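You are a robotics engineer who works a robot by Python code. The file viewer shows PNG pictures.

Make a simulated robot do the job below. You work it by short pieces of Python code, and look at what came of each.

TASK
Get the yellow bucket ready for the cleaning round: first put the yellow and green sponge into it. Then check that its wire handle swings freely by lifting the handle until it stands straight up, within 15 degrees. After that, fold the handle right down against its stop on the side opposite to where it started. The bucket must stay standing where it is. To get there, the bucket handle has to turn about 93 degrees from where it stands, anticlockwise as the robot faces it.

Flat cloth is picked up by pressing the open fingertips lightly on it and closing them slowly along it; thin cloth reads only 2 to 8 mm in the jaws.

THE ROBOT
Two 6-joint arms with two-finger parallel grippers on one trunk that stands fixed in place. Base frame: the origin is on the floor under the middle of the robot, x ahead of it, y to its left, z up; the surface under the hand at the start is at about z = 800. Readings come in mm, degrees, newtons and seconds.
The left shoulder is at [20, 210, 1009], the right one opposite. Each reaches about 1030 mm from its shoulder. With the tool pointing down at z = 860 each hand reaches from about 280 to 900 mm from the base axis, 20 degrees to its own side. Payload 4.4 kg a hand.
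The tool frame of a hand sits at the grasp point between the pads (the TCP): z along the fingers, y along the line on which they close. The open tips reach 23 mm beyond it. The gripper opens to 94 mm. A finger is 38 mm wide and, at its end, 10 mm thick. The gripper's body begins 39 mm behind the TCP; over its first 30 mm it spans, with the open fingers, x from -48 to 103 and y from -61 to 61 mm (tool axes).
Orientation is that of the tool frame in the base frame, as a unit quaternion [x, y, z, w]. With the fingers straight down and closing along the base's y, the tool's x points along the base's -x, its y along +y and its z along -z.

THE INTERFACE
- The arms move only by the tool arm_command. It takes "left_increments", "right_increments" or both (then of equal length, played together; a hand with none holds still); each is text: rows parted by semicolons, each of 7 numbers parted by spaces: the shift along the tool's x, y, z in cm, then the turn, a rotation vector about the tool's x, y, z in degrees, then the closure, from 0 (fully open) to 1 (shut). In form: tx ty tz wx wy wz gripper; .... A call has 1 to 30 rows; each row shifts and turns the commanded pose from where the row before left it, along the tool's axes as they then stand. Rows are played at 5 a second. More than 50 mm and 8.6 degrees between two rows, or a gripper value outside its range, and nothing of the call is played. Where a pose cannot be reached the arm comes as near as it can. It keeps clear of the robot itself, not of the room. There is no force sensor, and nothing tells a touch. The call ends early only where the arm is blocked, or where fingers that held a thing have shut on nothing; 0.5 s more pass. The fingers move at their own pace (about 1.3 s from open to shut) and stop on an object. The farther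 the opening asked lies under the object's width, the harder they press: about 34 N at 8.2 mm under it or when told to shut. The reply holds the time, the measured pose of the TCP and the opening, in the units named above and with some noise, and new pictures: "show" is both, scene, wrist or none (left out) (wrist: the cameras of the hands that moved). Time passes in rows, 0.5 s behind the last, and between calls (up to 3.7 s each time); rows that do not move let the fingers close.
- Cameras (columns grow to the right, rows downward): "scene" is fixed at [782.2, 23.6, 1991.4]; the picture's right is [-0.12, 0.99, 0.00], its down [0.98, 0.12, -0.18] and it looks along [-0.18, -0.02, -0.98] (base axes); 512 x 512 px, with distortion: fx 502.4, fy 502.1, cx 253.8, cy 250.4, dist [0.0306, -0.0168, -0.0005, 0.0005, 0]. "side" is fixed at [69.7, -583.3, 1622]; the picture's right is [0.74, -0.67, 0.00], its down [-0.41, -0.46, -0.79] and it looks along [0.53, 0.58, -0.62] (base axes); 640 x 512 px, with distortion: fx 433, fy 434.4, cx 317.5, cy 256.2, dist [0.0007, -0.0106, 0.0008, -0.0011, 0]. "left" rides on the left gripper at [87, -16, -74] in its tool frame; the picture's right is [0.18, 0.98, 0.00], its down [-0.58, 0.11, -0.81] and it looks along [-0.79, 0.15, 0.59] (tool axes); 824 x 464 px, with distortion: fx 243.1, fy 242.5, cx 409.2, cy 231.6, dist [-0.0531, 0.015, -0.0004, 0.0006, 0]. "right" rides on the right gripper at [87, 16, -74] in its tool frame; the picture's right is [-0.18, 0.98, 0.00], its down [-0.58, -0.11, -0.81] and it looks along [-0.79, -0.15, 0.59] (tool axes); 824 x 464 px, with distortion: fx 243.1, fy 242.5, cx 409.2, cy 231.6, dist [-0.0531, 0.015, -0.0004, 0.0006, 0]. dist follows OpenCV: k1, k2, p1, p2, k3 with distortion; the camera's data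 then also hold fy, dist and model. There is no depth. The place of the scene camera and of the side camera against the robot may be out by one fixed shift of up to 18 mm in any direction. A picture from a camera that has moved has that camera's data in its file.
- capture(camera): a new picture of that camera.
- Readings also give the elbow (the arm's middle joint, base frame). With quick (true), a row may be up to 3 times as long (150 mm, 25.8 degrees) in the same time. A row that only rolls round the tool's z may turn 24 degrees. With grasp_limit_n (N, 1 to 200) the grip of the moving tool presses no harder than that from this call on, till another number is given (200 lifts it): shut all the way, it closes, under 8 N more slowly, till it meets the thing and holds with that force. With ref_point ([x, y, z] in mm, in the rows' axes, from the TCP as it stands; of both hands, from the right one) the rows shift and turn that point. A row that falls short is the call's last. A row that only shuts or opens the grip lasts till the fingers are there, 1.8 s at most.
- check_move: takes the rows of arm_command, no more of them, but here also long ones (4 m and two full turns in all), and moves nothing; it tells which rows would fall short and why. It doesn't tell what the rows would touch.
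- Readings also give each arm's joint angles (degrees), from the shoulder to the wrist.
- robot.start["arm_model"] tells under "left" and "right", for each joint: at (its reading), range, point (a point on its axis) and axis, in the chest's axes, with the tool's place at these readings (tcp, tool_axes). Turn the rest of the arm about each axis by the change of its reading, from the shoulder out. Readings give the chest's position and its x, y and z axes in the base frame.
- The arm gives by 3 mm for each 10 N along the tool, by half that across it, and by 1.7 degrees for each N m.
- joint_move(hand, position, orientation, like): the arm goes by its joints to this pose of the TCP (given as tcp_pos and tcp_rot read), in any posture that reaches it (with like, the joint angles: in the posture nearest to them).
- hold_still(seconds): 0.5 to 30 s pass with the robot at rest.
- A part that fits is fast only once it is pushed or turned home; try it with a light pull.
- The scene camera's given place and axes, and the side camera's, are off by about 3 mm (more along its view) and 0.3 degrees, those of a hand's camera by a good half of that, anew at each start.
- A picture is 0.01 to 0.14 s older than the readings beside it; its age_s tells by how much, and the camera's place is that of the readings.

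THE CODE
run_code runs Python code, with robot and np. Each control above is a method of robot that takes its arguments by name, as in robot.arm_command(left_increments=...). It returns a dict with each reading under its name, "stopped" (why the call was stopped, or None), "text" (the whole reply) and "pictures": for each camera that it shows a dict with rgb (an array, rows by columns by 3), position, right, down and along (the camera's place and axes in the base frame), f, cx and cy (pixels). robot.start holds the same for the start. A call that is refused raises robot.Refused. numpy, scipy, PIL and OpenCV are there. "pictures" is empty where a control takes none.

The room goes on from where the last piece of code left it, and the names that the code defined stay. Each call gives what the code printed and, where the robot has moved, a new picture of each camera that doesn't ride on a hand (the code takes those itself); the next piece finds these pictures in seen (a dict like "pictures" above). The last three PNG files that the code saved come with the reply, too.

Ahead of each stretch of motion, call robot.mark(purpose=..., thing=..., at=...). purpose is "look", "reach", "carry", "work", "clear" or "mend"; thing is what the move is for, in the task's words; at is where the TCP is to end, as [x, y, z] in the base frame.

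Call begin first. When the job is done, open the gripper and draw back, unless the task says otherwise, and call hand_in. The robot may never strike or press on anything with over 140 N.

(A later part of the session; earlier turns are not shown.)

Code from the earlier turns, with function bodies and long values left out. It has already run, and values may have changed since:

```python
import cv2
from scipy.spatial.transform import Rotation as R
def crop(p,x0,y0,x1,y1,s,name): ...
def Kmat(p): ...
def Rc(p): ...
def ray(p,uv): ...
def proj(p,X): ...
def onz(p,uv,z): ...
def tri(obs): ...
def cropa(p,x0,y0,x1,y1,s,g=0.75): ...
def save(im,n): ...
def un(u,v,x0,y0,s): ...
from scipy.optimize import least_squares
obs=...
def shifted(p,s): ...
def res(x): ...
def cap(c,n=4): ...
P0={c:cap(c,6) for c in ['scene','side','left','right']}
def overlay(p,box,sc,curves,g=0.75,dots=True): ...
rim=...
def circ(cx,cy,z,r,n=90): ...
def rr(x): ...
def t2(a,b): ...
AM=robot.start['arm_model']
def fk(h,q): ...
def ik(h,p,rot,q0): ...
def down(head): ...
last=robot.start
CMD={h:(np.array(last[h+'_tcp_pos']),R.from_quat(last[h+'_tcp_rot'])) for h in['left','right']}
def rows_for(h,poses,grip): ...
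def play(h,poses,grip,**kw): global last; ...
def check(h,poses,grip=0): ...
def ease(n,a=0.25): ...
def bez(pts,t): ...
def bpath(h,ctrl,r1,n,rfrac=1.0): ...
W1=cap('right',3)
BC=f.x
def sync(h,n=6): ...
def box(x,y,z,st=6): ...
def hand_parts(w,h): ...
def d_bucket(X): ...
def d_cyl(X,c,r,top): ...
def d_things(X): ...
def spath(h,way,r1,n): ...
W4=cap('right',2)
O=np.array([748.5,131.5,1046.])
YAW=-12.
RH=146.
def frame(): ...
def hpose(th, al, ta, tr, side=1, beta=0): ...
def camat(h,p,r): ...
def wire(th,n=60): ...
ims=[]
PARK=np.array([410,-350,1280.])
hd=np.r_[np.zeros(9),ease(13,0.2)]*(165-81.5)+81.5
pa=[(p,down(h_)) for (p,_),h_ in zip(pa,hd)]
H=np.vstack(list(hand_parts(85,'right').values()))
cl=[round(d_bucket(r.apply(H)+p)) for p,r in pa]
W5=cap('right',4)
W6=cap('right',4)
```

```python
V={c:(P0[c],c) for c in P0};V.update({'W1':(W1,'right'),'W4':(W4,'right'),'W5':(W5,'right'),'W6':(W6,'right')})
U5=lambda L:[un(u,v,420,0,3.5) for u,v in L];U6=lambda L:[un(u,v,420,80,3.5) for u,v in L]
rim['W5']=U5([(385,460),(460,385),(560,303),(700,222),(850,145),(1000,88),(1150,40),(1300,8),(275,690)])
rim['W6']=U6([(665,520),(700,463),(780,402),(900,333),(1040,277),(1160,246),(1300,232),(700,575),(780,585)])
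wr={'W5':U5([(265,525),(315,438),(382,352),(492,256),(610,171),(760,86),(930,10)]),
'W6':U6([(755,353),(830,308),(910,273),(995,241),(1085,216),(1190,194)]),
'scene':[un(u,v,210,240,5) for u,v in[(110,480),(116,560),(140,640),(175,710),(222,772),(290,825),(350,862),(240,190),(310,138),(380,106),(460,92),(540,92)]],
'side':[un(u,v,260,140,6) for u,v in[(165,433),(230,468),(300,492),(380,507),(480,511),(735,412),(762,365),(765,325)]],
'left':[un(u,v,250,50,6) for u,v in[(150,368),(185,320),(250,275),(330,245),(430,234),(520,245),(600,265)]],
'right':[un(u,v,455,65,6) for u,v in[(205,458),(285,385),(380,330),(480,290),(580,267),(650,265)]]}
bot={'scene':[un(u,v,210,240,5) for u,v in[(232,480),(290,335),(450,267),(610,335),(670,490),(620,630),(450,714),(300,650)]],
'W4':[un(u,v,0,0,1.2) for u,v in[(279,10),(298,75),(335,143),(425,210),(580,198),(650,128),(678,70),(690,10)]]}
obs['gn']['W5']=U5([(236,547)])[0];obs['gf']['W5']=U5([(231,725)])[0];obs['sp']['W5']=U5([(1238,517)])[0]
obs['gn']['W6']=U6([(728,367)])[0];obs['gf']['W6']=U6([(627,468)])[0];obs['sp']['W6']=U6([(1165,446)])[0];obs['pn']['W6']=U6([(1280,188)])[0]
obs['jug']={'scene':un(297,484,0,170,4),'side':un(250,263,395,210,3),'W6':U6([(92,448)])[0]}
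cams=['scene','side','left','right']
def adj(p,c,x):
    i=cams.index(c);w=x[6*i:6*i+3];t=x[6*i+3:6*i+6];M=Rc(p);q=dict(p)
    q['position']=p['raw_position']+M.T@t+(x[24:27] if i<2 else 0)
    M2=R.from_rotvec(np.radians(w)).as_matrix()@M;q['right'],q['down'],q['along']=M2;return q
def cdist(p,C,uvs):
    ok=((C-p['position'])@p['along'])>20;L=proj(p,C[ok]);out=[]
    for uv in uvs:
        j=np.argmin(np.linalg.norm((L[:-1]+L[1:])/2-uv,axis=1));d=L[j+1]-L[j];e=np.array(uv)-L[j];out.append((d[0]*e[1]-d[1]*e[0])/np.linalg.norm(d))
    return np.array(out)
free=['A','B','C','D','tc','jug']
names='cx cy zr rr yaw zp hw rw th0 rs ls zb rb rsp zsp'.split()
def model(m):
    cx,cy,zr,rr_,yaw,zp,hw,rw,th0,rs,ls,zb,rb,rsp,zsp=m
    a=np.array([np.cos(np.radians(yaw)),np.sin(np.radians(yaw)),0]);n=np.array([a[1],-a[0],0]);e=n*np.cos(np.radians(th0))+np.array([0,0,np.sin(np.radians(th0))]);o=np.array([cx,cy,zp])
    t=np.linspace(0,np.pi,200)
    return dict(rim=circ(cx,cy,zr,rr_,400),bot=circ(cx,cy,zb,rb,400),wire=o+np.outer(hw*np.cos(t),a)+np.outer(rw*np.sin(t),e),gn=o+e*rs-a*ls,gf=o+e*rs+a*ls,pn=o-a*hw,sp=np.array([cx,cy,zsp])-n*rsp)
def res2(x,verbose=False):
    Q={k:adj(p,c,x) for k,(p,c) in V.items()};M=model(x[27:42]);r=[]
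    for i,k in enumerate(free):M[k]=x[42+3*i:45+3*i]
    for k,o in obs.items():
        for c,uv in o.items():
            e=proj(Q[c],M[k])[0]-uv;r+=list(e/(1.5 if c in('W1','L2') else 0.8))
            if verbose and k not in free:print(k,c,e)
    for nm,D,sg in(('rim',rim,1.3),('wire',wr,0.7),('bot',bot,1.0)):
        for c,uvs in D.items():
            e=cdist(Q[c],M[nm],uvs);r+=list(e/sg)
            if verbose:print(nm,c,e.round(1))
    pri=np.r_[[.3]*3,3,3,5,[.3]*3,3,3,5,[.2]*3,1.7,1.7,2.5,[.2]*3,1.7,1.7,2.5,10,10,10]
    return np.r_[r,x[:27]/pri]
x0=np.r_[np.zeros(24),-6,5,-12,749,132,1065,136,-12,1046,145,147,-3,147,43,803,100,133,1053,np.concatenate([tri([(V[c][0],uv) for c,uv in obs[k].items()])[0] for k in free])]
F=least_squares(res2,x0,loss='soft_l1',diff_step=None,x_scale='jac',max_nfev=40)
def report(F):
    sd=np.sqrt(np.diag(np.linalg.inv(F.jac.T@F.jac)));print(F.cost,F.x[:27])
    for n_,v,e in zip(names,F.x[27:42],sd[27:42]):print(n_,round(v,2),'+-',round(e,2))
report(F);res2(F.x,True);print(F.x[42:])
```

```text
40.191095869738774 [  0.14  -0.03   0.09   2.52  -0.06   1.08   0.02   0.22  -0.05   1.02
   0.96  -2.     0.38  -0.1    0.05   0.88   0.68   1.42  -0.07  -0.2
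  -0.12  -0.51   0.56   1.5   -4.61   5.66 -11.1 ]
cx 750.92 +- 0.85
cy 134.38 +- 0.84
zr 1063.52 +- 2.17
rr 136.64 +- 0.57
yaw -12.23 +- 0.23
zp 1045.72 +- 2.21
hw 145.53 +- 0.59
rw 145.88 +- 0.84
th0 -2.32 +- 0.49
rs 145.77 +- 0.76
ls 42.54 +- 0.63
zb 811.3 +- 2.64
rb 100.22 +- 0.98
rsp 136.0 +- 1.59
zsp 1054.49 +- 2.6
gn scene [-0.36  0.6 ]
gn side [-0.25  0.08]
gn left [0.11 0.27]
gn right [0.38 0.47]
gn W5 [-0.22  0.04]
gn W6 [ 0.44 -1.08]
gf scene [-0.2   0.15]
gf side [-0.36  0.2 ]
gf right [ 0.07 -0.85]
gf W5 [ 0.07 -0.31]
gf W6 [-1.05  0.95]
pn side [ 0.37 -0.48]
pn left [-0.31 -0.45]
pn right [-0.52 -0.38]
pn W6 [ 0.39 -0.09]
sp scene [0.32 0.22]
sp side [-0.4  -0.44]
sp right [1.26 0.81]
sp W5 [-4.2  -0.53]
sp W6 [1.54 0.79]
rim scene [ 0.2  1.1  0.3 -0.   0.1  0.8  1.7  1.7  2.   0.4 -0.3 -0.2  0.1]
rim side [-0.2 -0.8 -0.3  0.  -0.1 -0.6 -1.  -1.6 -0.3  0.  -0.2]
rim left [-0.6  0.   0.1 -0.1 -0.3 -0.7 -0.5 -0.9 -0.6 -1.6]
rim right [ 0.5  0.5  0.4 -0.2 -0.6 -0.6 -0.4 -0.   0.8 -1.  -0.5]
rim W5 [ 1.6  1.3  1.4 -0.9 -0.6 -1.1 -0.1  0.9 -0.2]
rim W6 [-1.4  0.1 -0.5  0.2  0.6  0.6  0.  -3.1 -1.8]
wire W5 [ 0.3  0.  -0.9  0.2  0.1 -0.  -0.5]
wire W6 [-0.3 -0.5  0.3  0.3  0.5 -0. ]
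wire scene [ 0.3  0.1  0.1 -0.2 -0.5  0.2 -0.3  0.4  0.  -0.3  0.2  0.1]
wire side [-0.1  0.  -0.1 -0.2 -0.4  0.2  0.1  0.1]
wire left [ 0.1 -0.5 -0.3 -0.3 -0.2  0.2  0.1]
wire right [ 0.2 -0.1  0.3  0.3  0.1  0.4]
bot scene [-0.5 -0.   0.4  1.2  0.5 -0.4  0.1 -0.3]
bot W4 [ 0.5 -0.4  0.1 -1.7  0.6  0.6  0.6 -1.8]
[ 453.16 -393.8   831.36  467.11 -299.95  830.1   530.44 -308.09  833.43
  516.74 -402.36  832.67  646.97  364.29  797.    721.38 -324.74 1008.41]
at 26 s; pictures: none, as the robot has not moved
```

```python
def take(F):
    global O,YAW,RH,BC,TH0
    m=F.x[27:42];O=np.array([m[0],m[1],m[5]]);YAW=m[4];RH=m[9];BC=m[:4].copy();TH0=m[8]
take(F)
AL=62
def grip_off(cu,cv,al=AL):
    c,s_=np.cos(np.radians(al)),np.sin(np.radians(al));T=np.array([cu,cv])-23*np.array([c,-s_])-19*np.array([-s_,-c]);return T[0],T[1]-RH
TA,TR=grip_off(-44,135.5);print(TA,TR)
Gp,Gr=hpose(TH0,AL,TA,TR);print(Gp)
sync('left');zt=Gr.apply([0,0,1]);PRE=Gp-35*zt
path=bpath('left',[(500,60,1330),PRE-130*zt+[0,0,10],PRE],Gr,24,0.88)
H=np.vstack(list(hand_parts(60,'left').values()));q=last['left_joint angles']
for p,r in path:
    X=r.apply(H)+p;q,e=ik('left',p,r,q);print(p.round(),round(d_bucket(X)),round(d_things(X)),q.round(),round(e,1),fk('left',q)[2][5].round())
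check('left',path,0.4)
check_rows=[]
Ls=adj(P0['left'],'left',F.x);p0,r0=CMD['left']
E=np.vstack([np.linspace([x0_,y,z0_],[x1_,y,z1_],12) for y in(47,-47,57,-57) for x0_,z0_,x1_,z1_ in[(19,23,-19,23),(19,23,19,-20)]])
save(overlay(Ls,(200,110,620,300),4,[(r0.apply(E)+p0,(255,0,0))]),'a.png')
Sa=adj(P0['scene'],'scene',F.x)
save(overlay(Sa,(215,245,405,425),6,[(circ(*BC[:3],139),(255,0,0)),(wire(TH0),(0,255,255))]),'b.png')
```

```text
-38.02184167975588 18.962117402220457
[ 678.89  -18.42 1039.06]
[ 481.  219. 1400.] 329 501 [-30.  11.   0.  76. -18. 103.  30.] 0.0 [ 480.  217. 1577.]
[ 482.  212. 1397.] 324 494 [-31.  11.   0.  77. -20. 102.  30.] 0.0 [ 480.  206. 1573.]
[ 484.  201. 1391.] 317 483 [-32.  11.   0.  79. -22. 101.  31.] 0.0 [ 479.  188. 1567.]
[ 486.  186. 1382.] 306 467 [-34.  12.   0.  81. -25. 100.  32.] 0.0 [ 477.  163. 1558.]
[ 489.  167. 1370.] 292 446 [-36.  13.   0.  85. -28.  98.  34.] 0.0 [ 476.  131. 1543.]
[ 493.  145. 1354.] 273 421 [-39.  14.   0.  88. -33.  96.  35.] 0.0 [ 473.   94. 1523.]
[ 499.  122. 1336.] 253 390 [-41.  16.   0.  92. -37.  94.  38.] 0.0 [ 471.   56. 1498.]
[ 504.   99. 1316.] 233 359 [-42.  18.   0.  95. -42.  93.  40.] 0.0 [ 469.   19. 1470.]
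[ 510.   78. 1296.] 213 329 [-44.  21.   0.  98. -47.  92.  42.] 0.0 [ 467.  -16. 1440.]
[ 517.   57. 1275.] 193 299 [-45.  23.   0. 101. -52.  91.  45.] 0.0 [ 465.  -48. 1408.]
[ 524.   38. 1254.] 175 271 [-45.  26.   0. 103. -57.  91.  47.] 0.0 [ 464.  -78. 1374.]
[ 531.   19. 1231.] 157 244 [-46.  30.   0. 105. -61.  92.  49.] 0.0 [ 463. -106. 1338.]
[ 539.    1. 1209.] 141 219 [-46.  33.   0. 107. -66.  92.  51.] 0.0 [ 463. -131. 1300.]
[ 548.  -16. 1185.] 126 196 [-46.  37.   0. 108. -71.  94.  54.] 0.0 [ 464. -153. 1261.]
[ 558.  -32. 1162.] 115 176 [-46.  41.   0. 108. -76.  95.  55.] 0.0 [ 467. -172. 1221.]
[ 568.  -46. 1137.] 106 161 [-45.  45.   0. 108. -81.  98.  57.] 0.0 [ 471. -188. 1180.]
[ 581.  -59. 1113.] 100 147 [-44.  49.   0. 108. -87. 100.  57.] 0.0 [ 477. -199. 1138.]
[ 595.  -68. 1088.] 95 133 [-42.  53.   0. 107. -92. 103.  58.] 0.0 [ 485. -206. 1096.]
[ 611.  -71. 1066.] 87 118 [-40.  56.   0. 106. -98. 106.  57.] 0.0 [ 497. -206. 1060.]
[ 627.  -68. 1051.] 76 103 [ -38.   58.    0.  104. -100.  105.   58.] 0.0 [ 513. -203. 1044.]
[ 640.  -60. 1042.] 61 92 [ -36.   59.    0.  103. -101.  105.   57.] 0.0 [ 526. -195. 1036.]
[ 650.  -52. 1039.] 49 87 [ -35.   59.    0.  103. -102.  104.   57.] 0.0 [ 535. -187. 1033.]
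[ 655.  -47. 1038.] 42 84 [ -34.   59.    0.  103. -103.  104.   57.] 0.0 [ 540. -182. 1032.]
[ 656.  -45. 1038.] 40 84 [ -34.   59.    0.  103. -103.  104.   57.] 0.0 [ 542. -180. 1032.]
every row is in reach
at 26 s; pictures: scene, side, a.png, b.png
```

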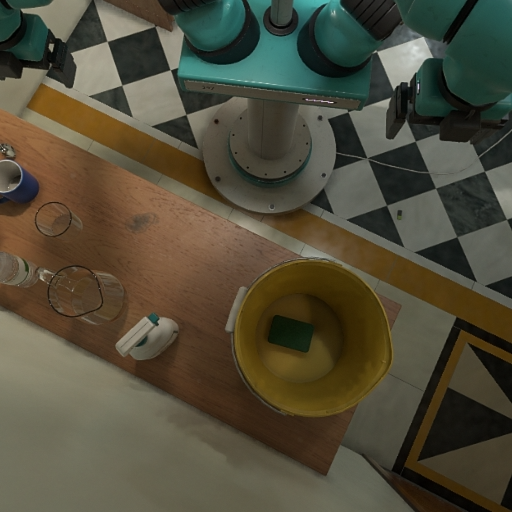

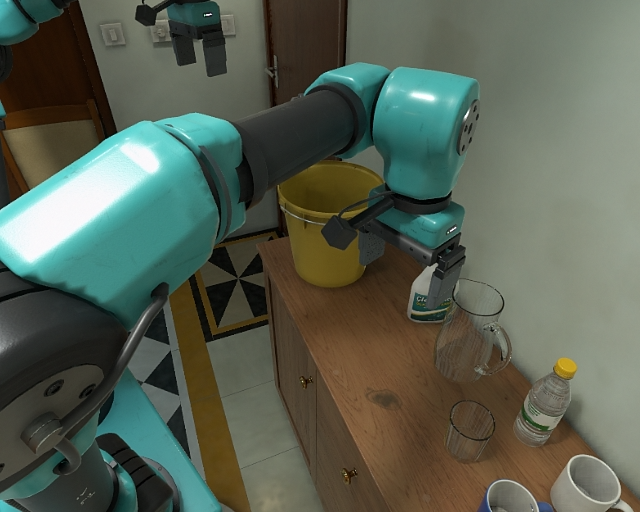

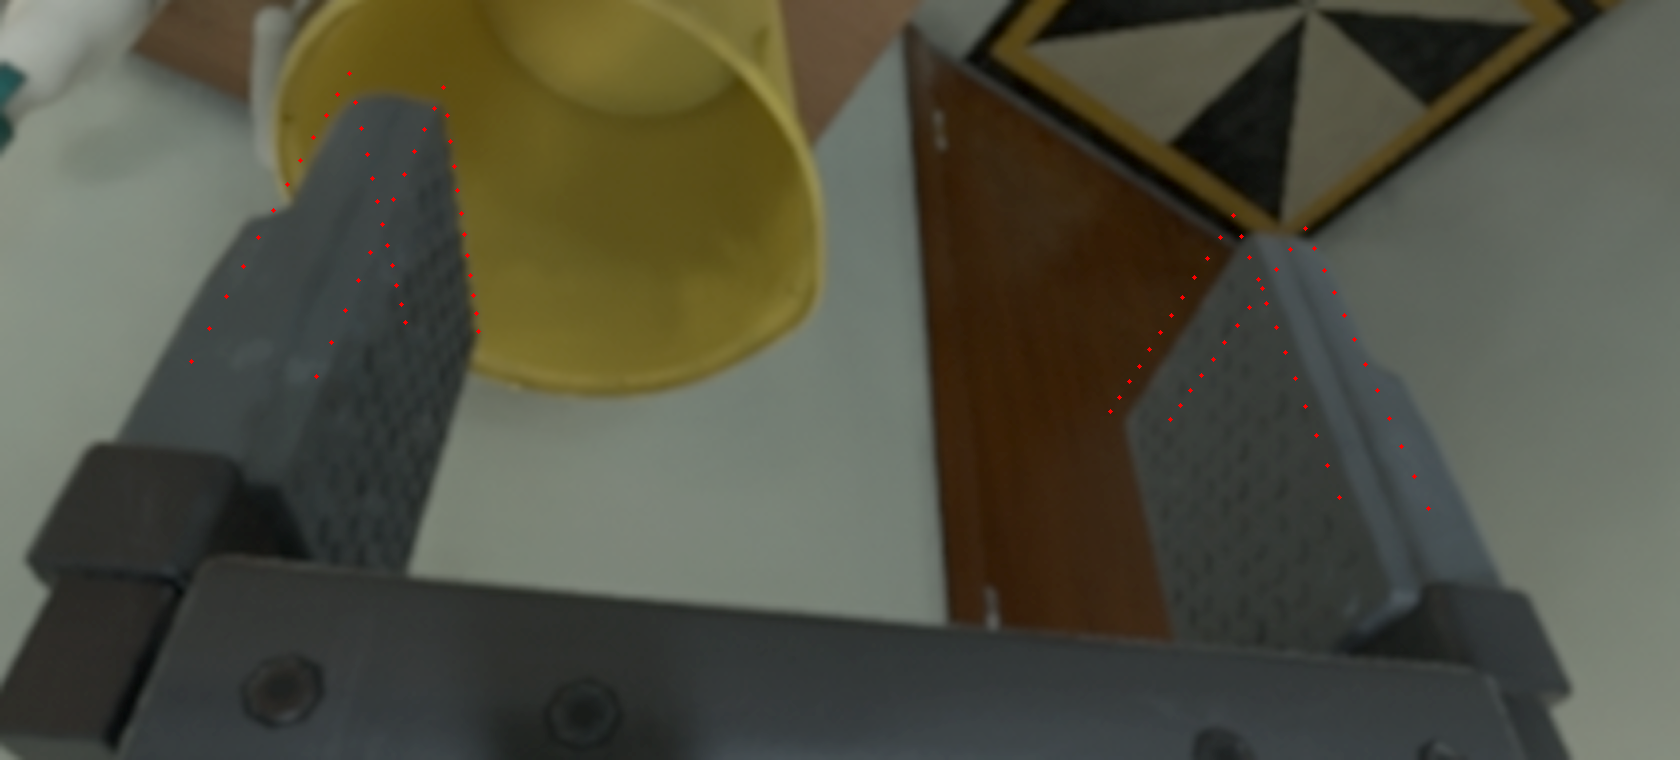

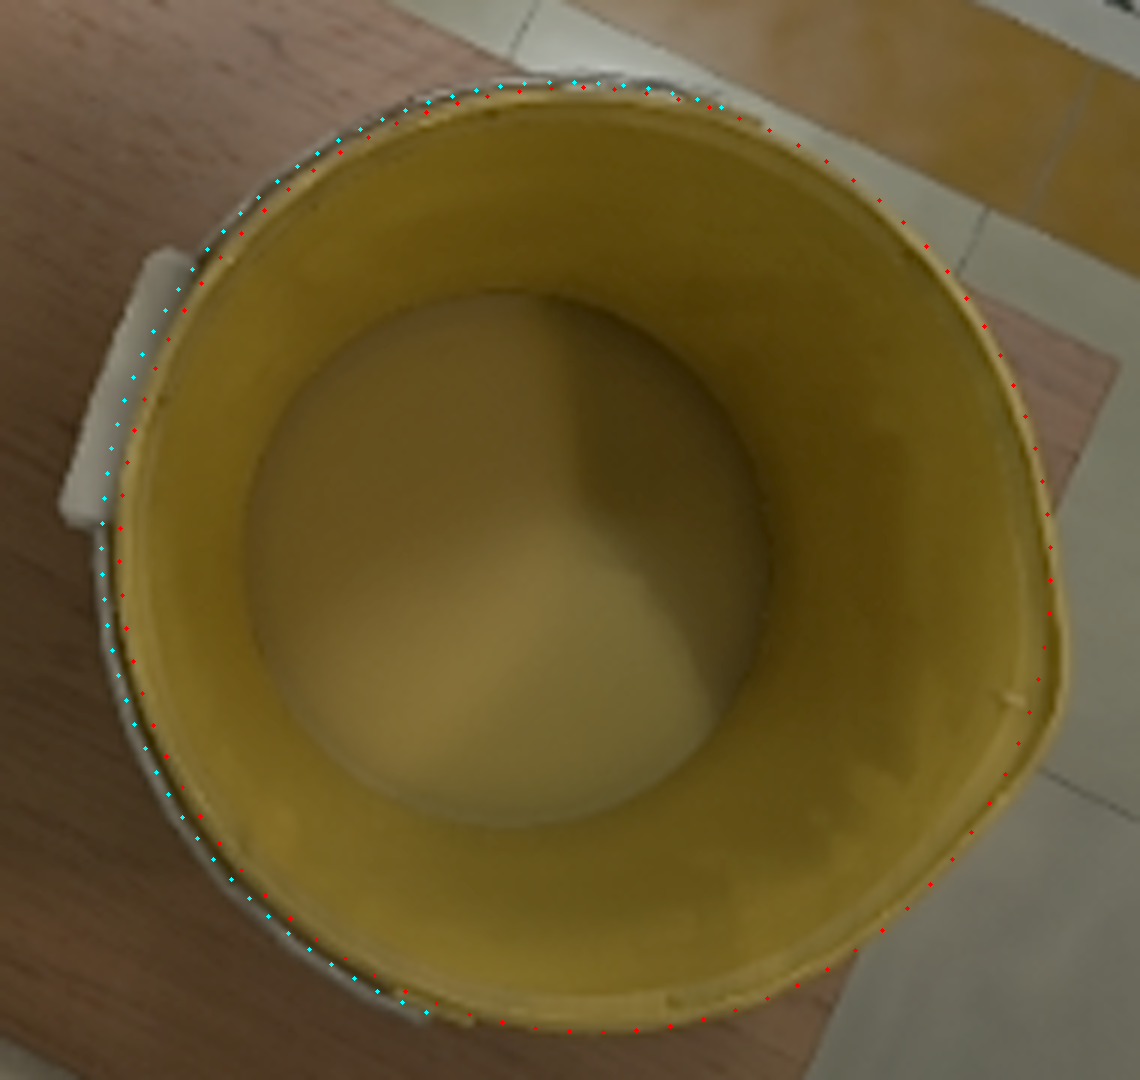

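```python
path=bpath('left',[(530,100,1300),PRE-85*zt+[0,0,25],PRE],Gr,22,0.92)
print(min(d_bucket(r.apply(H)+p) for p,r in path));check('left',path,0.5)
robot.mark(purpose='reach',thing='wire handle of the yellow bucket',at=Gp.tolist())
play('left',path,np.minimum(0.5,np.linspace(0,0.9,22)))
L2=cap('left',4);S6=cap('scene',4);W7=cap('right',4)
La=adj(L2,'left',F.x);M=model(F.x[27:42])
save(overlay(La,(150,0,650,300),3,[(M['rim'][::4],(255,0,0)),(M['wire'][::3],(0,255,255)),(np.linspace(M['gn'],M['gf'],6),(0,0,255))]),'a.png')
save(cropa(S6,130,180,330,380,5),'b.png');save(cropa(W7,420,80,824,360,3),'c.png')
```

```text
39.5481708876997
every row is in reach
left stopped None pos [ 656.4  -46.7 1037.9] err [ 0.11 -1.58  0.09] rot err [-0.13 -0.03 -0.08] w 47.1 q [-34.2, 59.0, 0.0, 102.9, -103.2, 103.6, 57.2] t 30.4
at 30 s; pictures: scene, side, a.png, b.png, c.png
```

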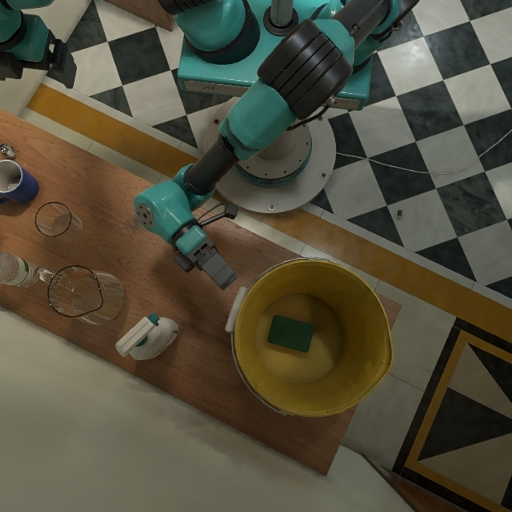

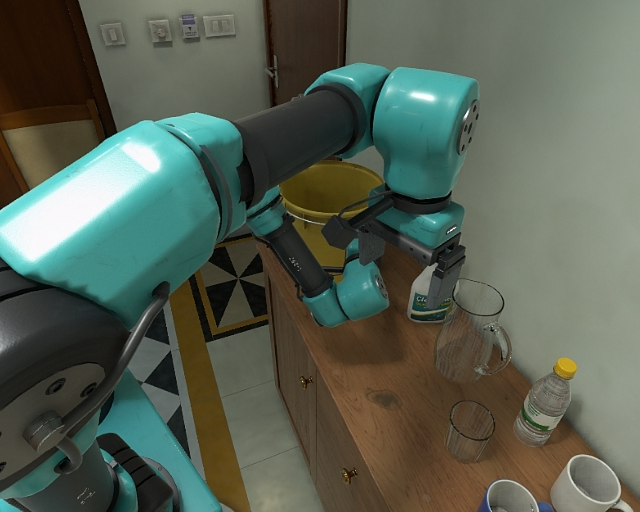

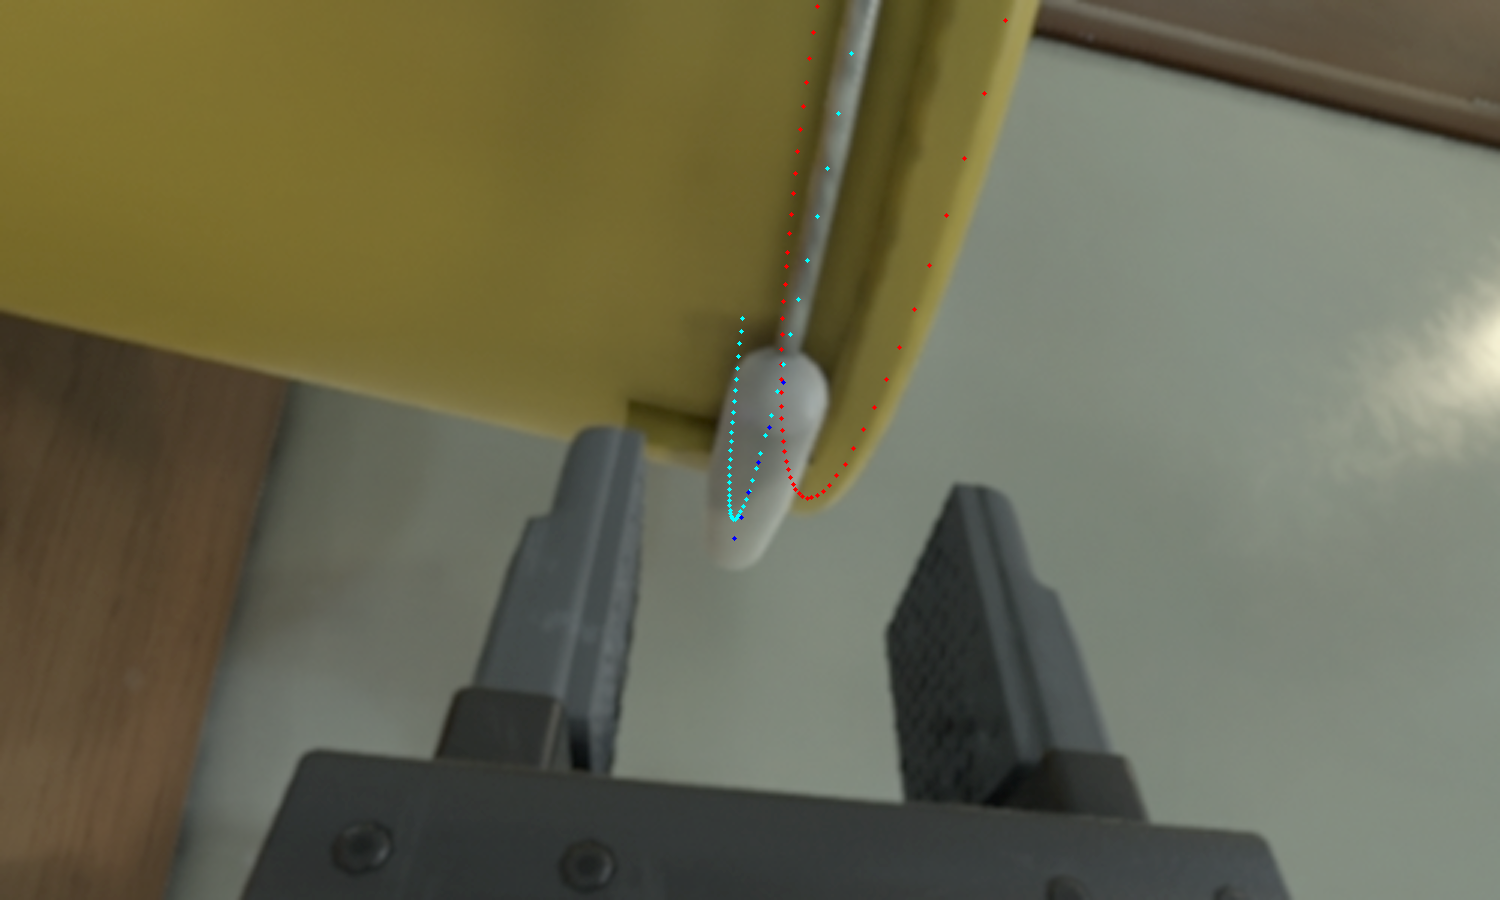

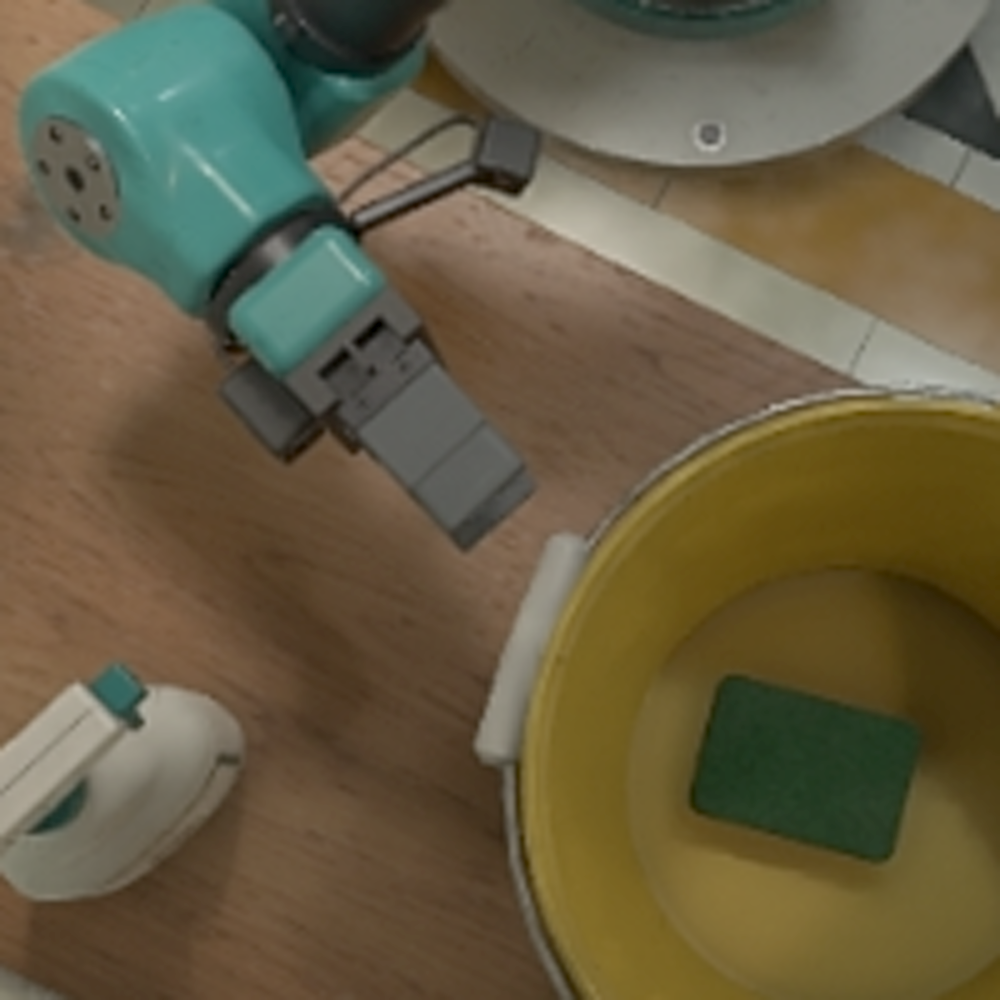

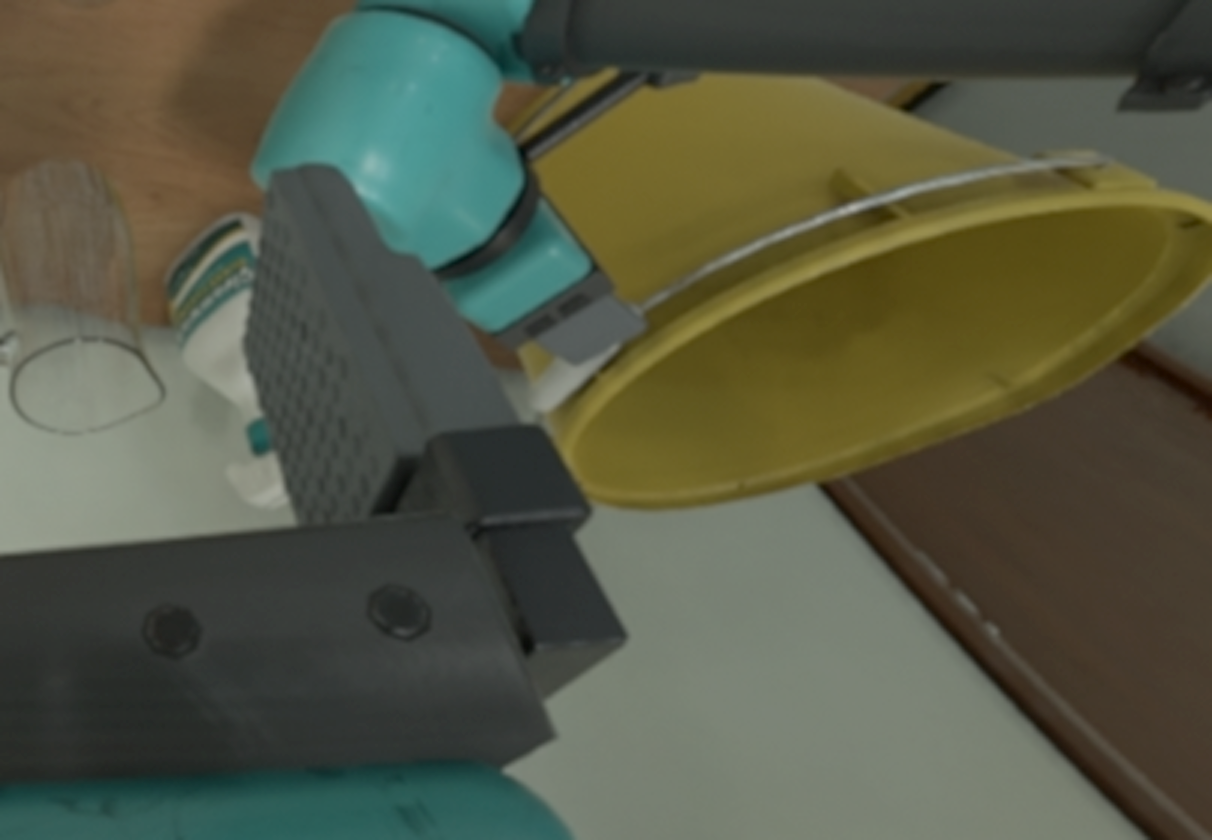

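```python
CMD_keep=CMD['left'];sync('left');MEAS=CMD['left'];print(MEAS[0])
def fing(p,r,w,ys=(0,)):
    return r.apply(np.vstack([np.linspace([x0_,sg*(w/2+y),z0_],[x1_,sg*(w/2+y),z1_],9) for sg in(1,-1) for y in ys for x0_,z0_,x1_,z1_ in[(19,23,-19,23),(19,23,19,-17),(-19,23,-19,-17)]]))+p
Sa=adj(S6,'scene',F.x)
A_=overlay(Sa,(200,255,265,345),11,[(fing(*MEAS,47.1,(0,))[27:],(255,0,0)),(fing(*MEAS,47.1,(10,))[:27],(0,255,0)),(circ(*BC[:3],139,200),(255,0,255)),(np.linspace(M['gn'],M['gf'],6),(0,0,255))])
B_=overlay(La,(310,100,510,298),5,[(fing(*MEAS,47.1),(255,0,0)),(circ(*BC[:2],1061,139,200),(255,0,255))])
save(np.hstack([A_,B_]),'a.png')
print(MEAS[1].apply([0,1,0]))
```

```text
[ 656.4  -46.7 1037.9]
[-0.01 -0.04  1.  ]
at 30 s; pictures: a.png
```

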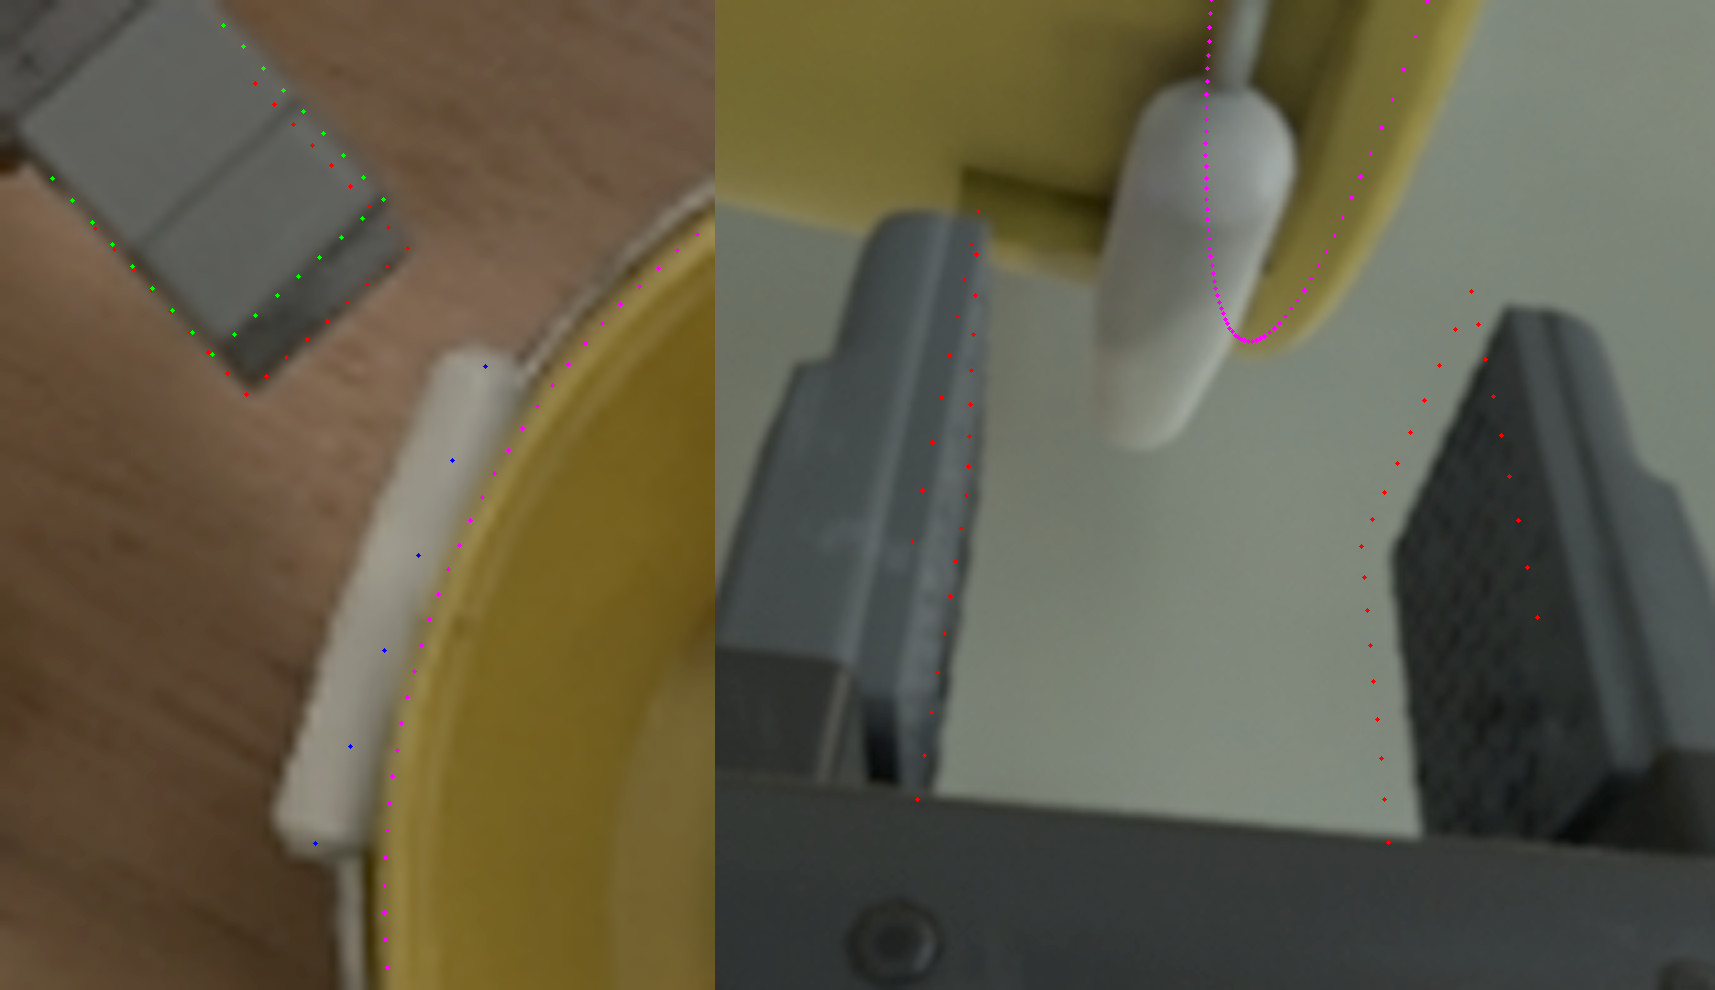

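```python
from scipy.ndimage import map_coordinates,gaussian_filter1d
def unwarp(p,z,angs,rs):
    A,Rr=np.meshgrid(np.radians(angs),rs);X=np.c_[BC[0]+(Rr*np.cos(A)).ravel(),BC[1]+(Rr*np.sin(A)).ravel(),np.full(A.size,z)]
    uv=proj(p,X);return np.stack([map_coordinates(p['rgb'][...,k].astype(float),[uv[:,1],uv[:,0]],order=3).reshape(A.shape) for k in range(3)],-1)
angs=np.arange(-180,180,.25);rs=np.arange(120,160,.125)
Uw=unwarp(Sa,1061,angs,rs);im=(255*(np.clip(Uw,0,255)/255)**.6).astype(np.uint8).copy()
for r_ in(130,140,150):im[int((r_-120)*8),::6]=(255,0,0)
for a_ in range(-180,180,30):cv2.putText(im,str(a_),(int((a_+180)*4),12),0,.45,(255,255,255))
save(im,'a.png')
```

```text
at 30 s; pictures: a.png
```

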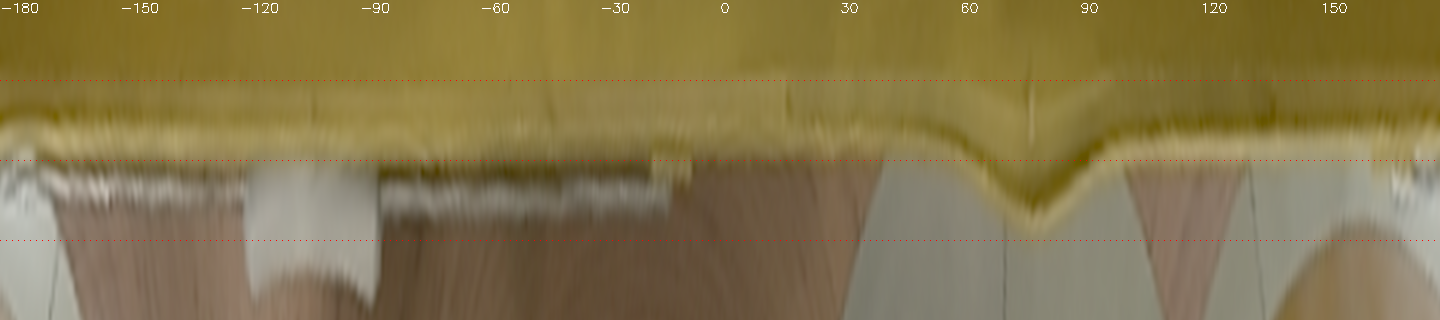

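```python
V['L2']=(L2,'left')
UL=lambda L:[un(u,v,150,0,3) for u,v in L];UB=lambda u,v:un(u-715,v,310,100,5)
wr['L2']=UL([(863,10),(846,90),(829,170),(813,245),(796,320)])
obs['gn']['L2']=UB(1214,150);obs['gf']['L2']=UB(1145,397)
obs['sp'].pop('W5',None)
pl0=(np.array(robot.start['left_tcp_pos']),R.from_quat(robot.start['left_tcp_rot']))
pW1=(np.array([491.2,-341.3,928.4]),R.from_rotvec(np.radians([-.07,.09,.27]))*down(81.7))
FO=[('L2',MEAS,47.1,1,-1,UB(990,218)),('L2',MEAS,47.1,1,1,UB(1508,306)),('L2',MEAS,47.1,-1,1,UB(1392,550))]
FO+=[('left',pl0,94,sx,sy,un(u,v,200,110,4)) for sx,sy,u,v in[(1,-1,440,102),(-1,-1,477,338),(1,1,1252,235),(-1,1,1126,422)]]
FO+=[('W1',pW1,94,sx,sy,un(u,v,0,0,2)) for sx,sy,u,v in[(1,-1,610,341),(-1,-1,674,432),(1,1,1022,273),(-1,1,1002,390)]]
FO+=[('scene',MEAS,47.1,sx,-1,un(u,v,200,255,11)) for sx,u,v in[(1,411,248),(-1,251,396)]]
earuv=proj(Sa,[BC[0]+143*np.cos(np.radians(-12.6)),BC[1]+143*np.sin(np.radians(-12.6)),1061])[0]
def res3(x,verbose=False):
    r=list(res2(x[:-3],verbose));hwid,ln,gap=x[-3:]
    for k,(p,ro),w,sx,sy,uv in FO:
        e=proj(adj(*V[k],x),p+ro.apply([sx*hwid,sy*(w/2+gap),ln]))[0]-uv;r+=list(e/(0.4 if k=='scene' else 1.2))
        if verbose:print('finger',k,e)
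    m=x[27:42];e=proj(adj(*V['scene'],x),[m[0]+145*np.cos(np.radians(m[4])),m[1]+145*np.sin(np.radians(m[4])),m[2]-8])[0]-earuv
    return np.r_[r,e/[.4,1.5],(x[-3:]-[19,23,0])/.7]
F3=least_squares(res3,np.r_[F.x,19,23,0],loss='soft_l1',x_scale='jac',max_nfev=40);report(F3);res3(F3.x,True);print(F3.x[-3:])
```

```text
43.86564997210828 [  0.14  -0.06   0.1    1.7   -0.14   2.49   0.04   0.21  -0.08   0.76
   0.41  -1.72   0.3   -0.21   0.02  -1.02  -0.52   2.44  -0.09  -0.19
  -0.14  -0.9   -0.94   2.34  -4.87   5.25 -13.18]
cx 750.36 +- 0.46
cy 133.78 +- 0.67
zr 1061.89 +- 0.97
rr 136.51 +- 0.53
yaw -12.26 +- 0.18
zp 1044.17 +- 1.0
hw 145.37 +- 0.53
rw 145.82 +- 0.76
th0 -2.32 +- 0.42
rs 145.61 +- 0.68
ls 42.27 +- 0.61
zb 808.88 +- 1.82
rb 100.56 +- 0.96
rsp 134.71 +- 1.55
zsp 1050.91 +- 1.67
gn scene [-0.22  0.66]
gn side [-0.2  -0.04]
gn left [0.2  0.31]
gn right [0.36 0.56]
gn W5 [-0.37  0.29]
gn W6 [ 0.47 -1.02]
gn L2 [ 1.54 -0.58]
gf scene [-0.03  0.01]
gf side [-0.47  0.12]
gf right [ 0.1  -0.92]
gf W5 [-0.05 -0.35]
gf W6 [-0.87  0.86]
gf L2 [-1.34  1.44]
pn side [ 0.35 -0.57]
pn left [-0.04 -0.42]
pn right [-0.57 -0.35]
pn W6 [ 0.45 -0.12]
sp scene [-0.31  0.05]
sp side [-0.21  0.29]
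sp right [0.39 0.21]
sp W6 [ 0.02 -0.01]
rim scene [ 0.2  1.1  0.3  0.1  0.2  0.9  1.9  1.8  2.   0.4 -0.4 -0.4 -0.2]
rim side [-0.2 -0.8 -0.2  0.1 -0.1 -0.5 -0.9 -1.5 -0.3 -0.  -0.2]
rim left [-0.5  0.1  0.2 -0.1 -0.3 -0.8 -0.6 -1.  -0.8 -1.6]
rim right [ 0.5  0.5  0.4 -0.2 -0.6 -0.6 -0.4  0.   0.8 -1.  -0.5]
rim W5 [ 1.5  1.2  1.3 -1.  -0.6 -1.1 -0.   1.2 -0.4]
rim W6 [-1.4  0.2 -0.5  0.2  0.6  0.5 -0.1 -3.  -1.7]
wire W5 [ 0.5  0.2 -0.8  0.3  0.1 -0.1 -0.6]
wire W6 [-0.3 -0.5  0.3  0.3  0.6  0. ]
wire scene [ 0.2 -0.   0.  -0.3 -0.6  0.2 -0.3  0.4  0.  -0.3  0.2  0.2]
wire side [-0.1 -0.1 -0.2 -0.3 -0.5  0.1  0.1  0.1]
wire left [ 0.1 -0.5 -0.3 -0.3 -0.2  0.3  0.2]
wire right [ 0.2 -0.1  0.3  0.3  0.   0.4]
wire L2 [ 0.1 -0.1 -0.1  0.   0.1]
bot scene [-0.6 -0.2  0.2  1.   0.2 -0.6 -0.2 -0.5]
bot W4 [ 1.2 -0.2 -0.1 -2.2  0.1  0.4  0.8 -1.3]
finger L2 [-1.45  1.59]
finger L2 [-1.79  0.62]
finger L2 [-1.53  1.27]
finger left [ 0.89 -0.86]
finger left [ 0.27 -0.32]
finger left [ 0.68 -1.46]
finger left [ 0.86 -0.72]
finger W1 [ 0.02 -1.74]
finger W1 [-0.53  0.47]
finger W1 [-0.37 -0.76]
finger W1 [0.06 0.54]
finger scene [-0.31  0.26]
finger scene [-0.04 -0.2 ]
[18.5  22.76  1.  ]
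at 30 s; pictures: none, as the robot has not moved
```

```python
take(F3);O[2]=1044.6;TH0=-2.5;YAW=-12.4
TA,TR=grip_off(-45,135.6);Gp,Gr=hpose(TH0,AL,TA,TR);print(Gp)
CMD['left']=(0.5*(MEAS[0]+CMD_keep[0])*0+MEAS[0],MEAS[1])
path=bpath('left',[Gp],Gr,5)
robot.mark(purpose='reach',thing='wire handle of the yellow bucket',at=Gp.tolist())
play('left',path,0.62,grasp_limit_n=14)
def handle_uv(p,r,th):
    a,n=frame();e=n*np.cos(np.radians(th))+np.array([0,0,np.sin(np.radians(th))]);d=p+r.apply([19,0,23])-O;return d@a,d@e,d@np.cross(e,a)
sync('left');uvw=handle_uv(*CMD['left'],TH0);print(uvw)
def state(th,box=(215,245,405,425)):
    S=adj(cap('scene',4),'scene',F3.x);L=adj(cap('left',2),'left',F3.x);W=adj(cap('right',3),'right',F3.x)
    cv=[(circ(*BC[:2],1059,140,72),(255,0,0)),(wire(th,30),(0,255,255))]
    save(overlay(S,box,5,cv),'a.png');save(cropa(L,200,0,620,300,3),'b.png');save(overlay(W,(480,80,824,400),3,cv),'c.png');return S,L,W
if 134.3<uvw[1]<137.5 and abs(uvw[2])<2:
    play('left',[CMD['left']],1)
S7,L7,W7=state(TH0,(190,230,405,425))
```

```text
[ 676.89  -18.67 1037.41]
left stopped None pos [ 676.7  -16.9 1037.1] err [-0.19  1.77 -0.31] rot err [ 0.21 -0.01  0.1 ] w 35.9 q [-30.8, 58.3, 0.0, 102.6, -106.8, 102.6, 56.1] t 31.8
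(np.float64(-45.613802293230115), np.float64(133.94035734274675), np.float64(-0.2747181801479346))
at 32 s; pictures: scene, side, a.png, b.png, c.png
```

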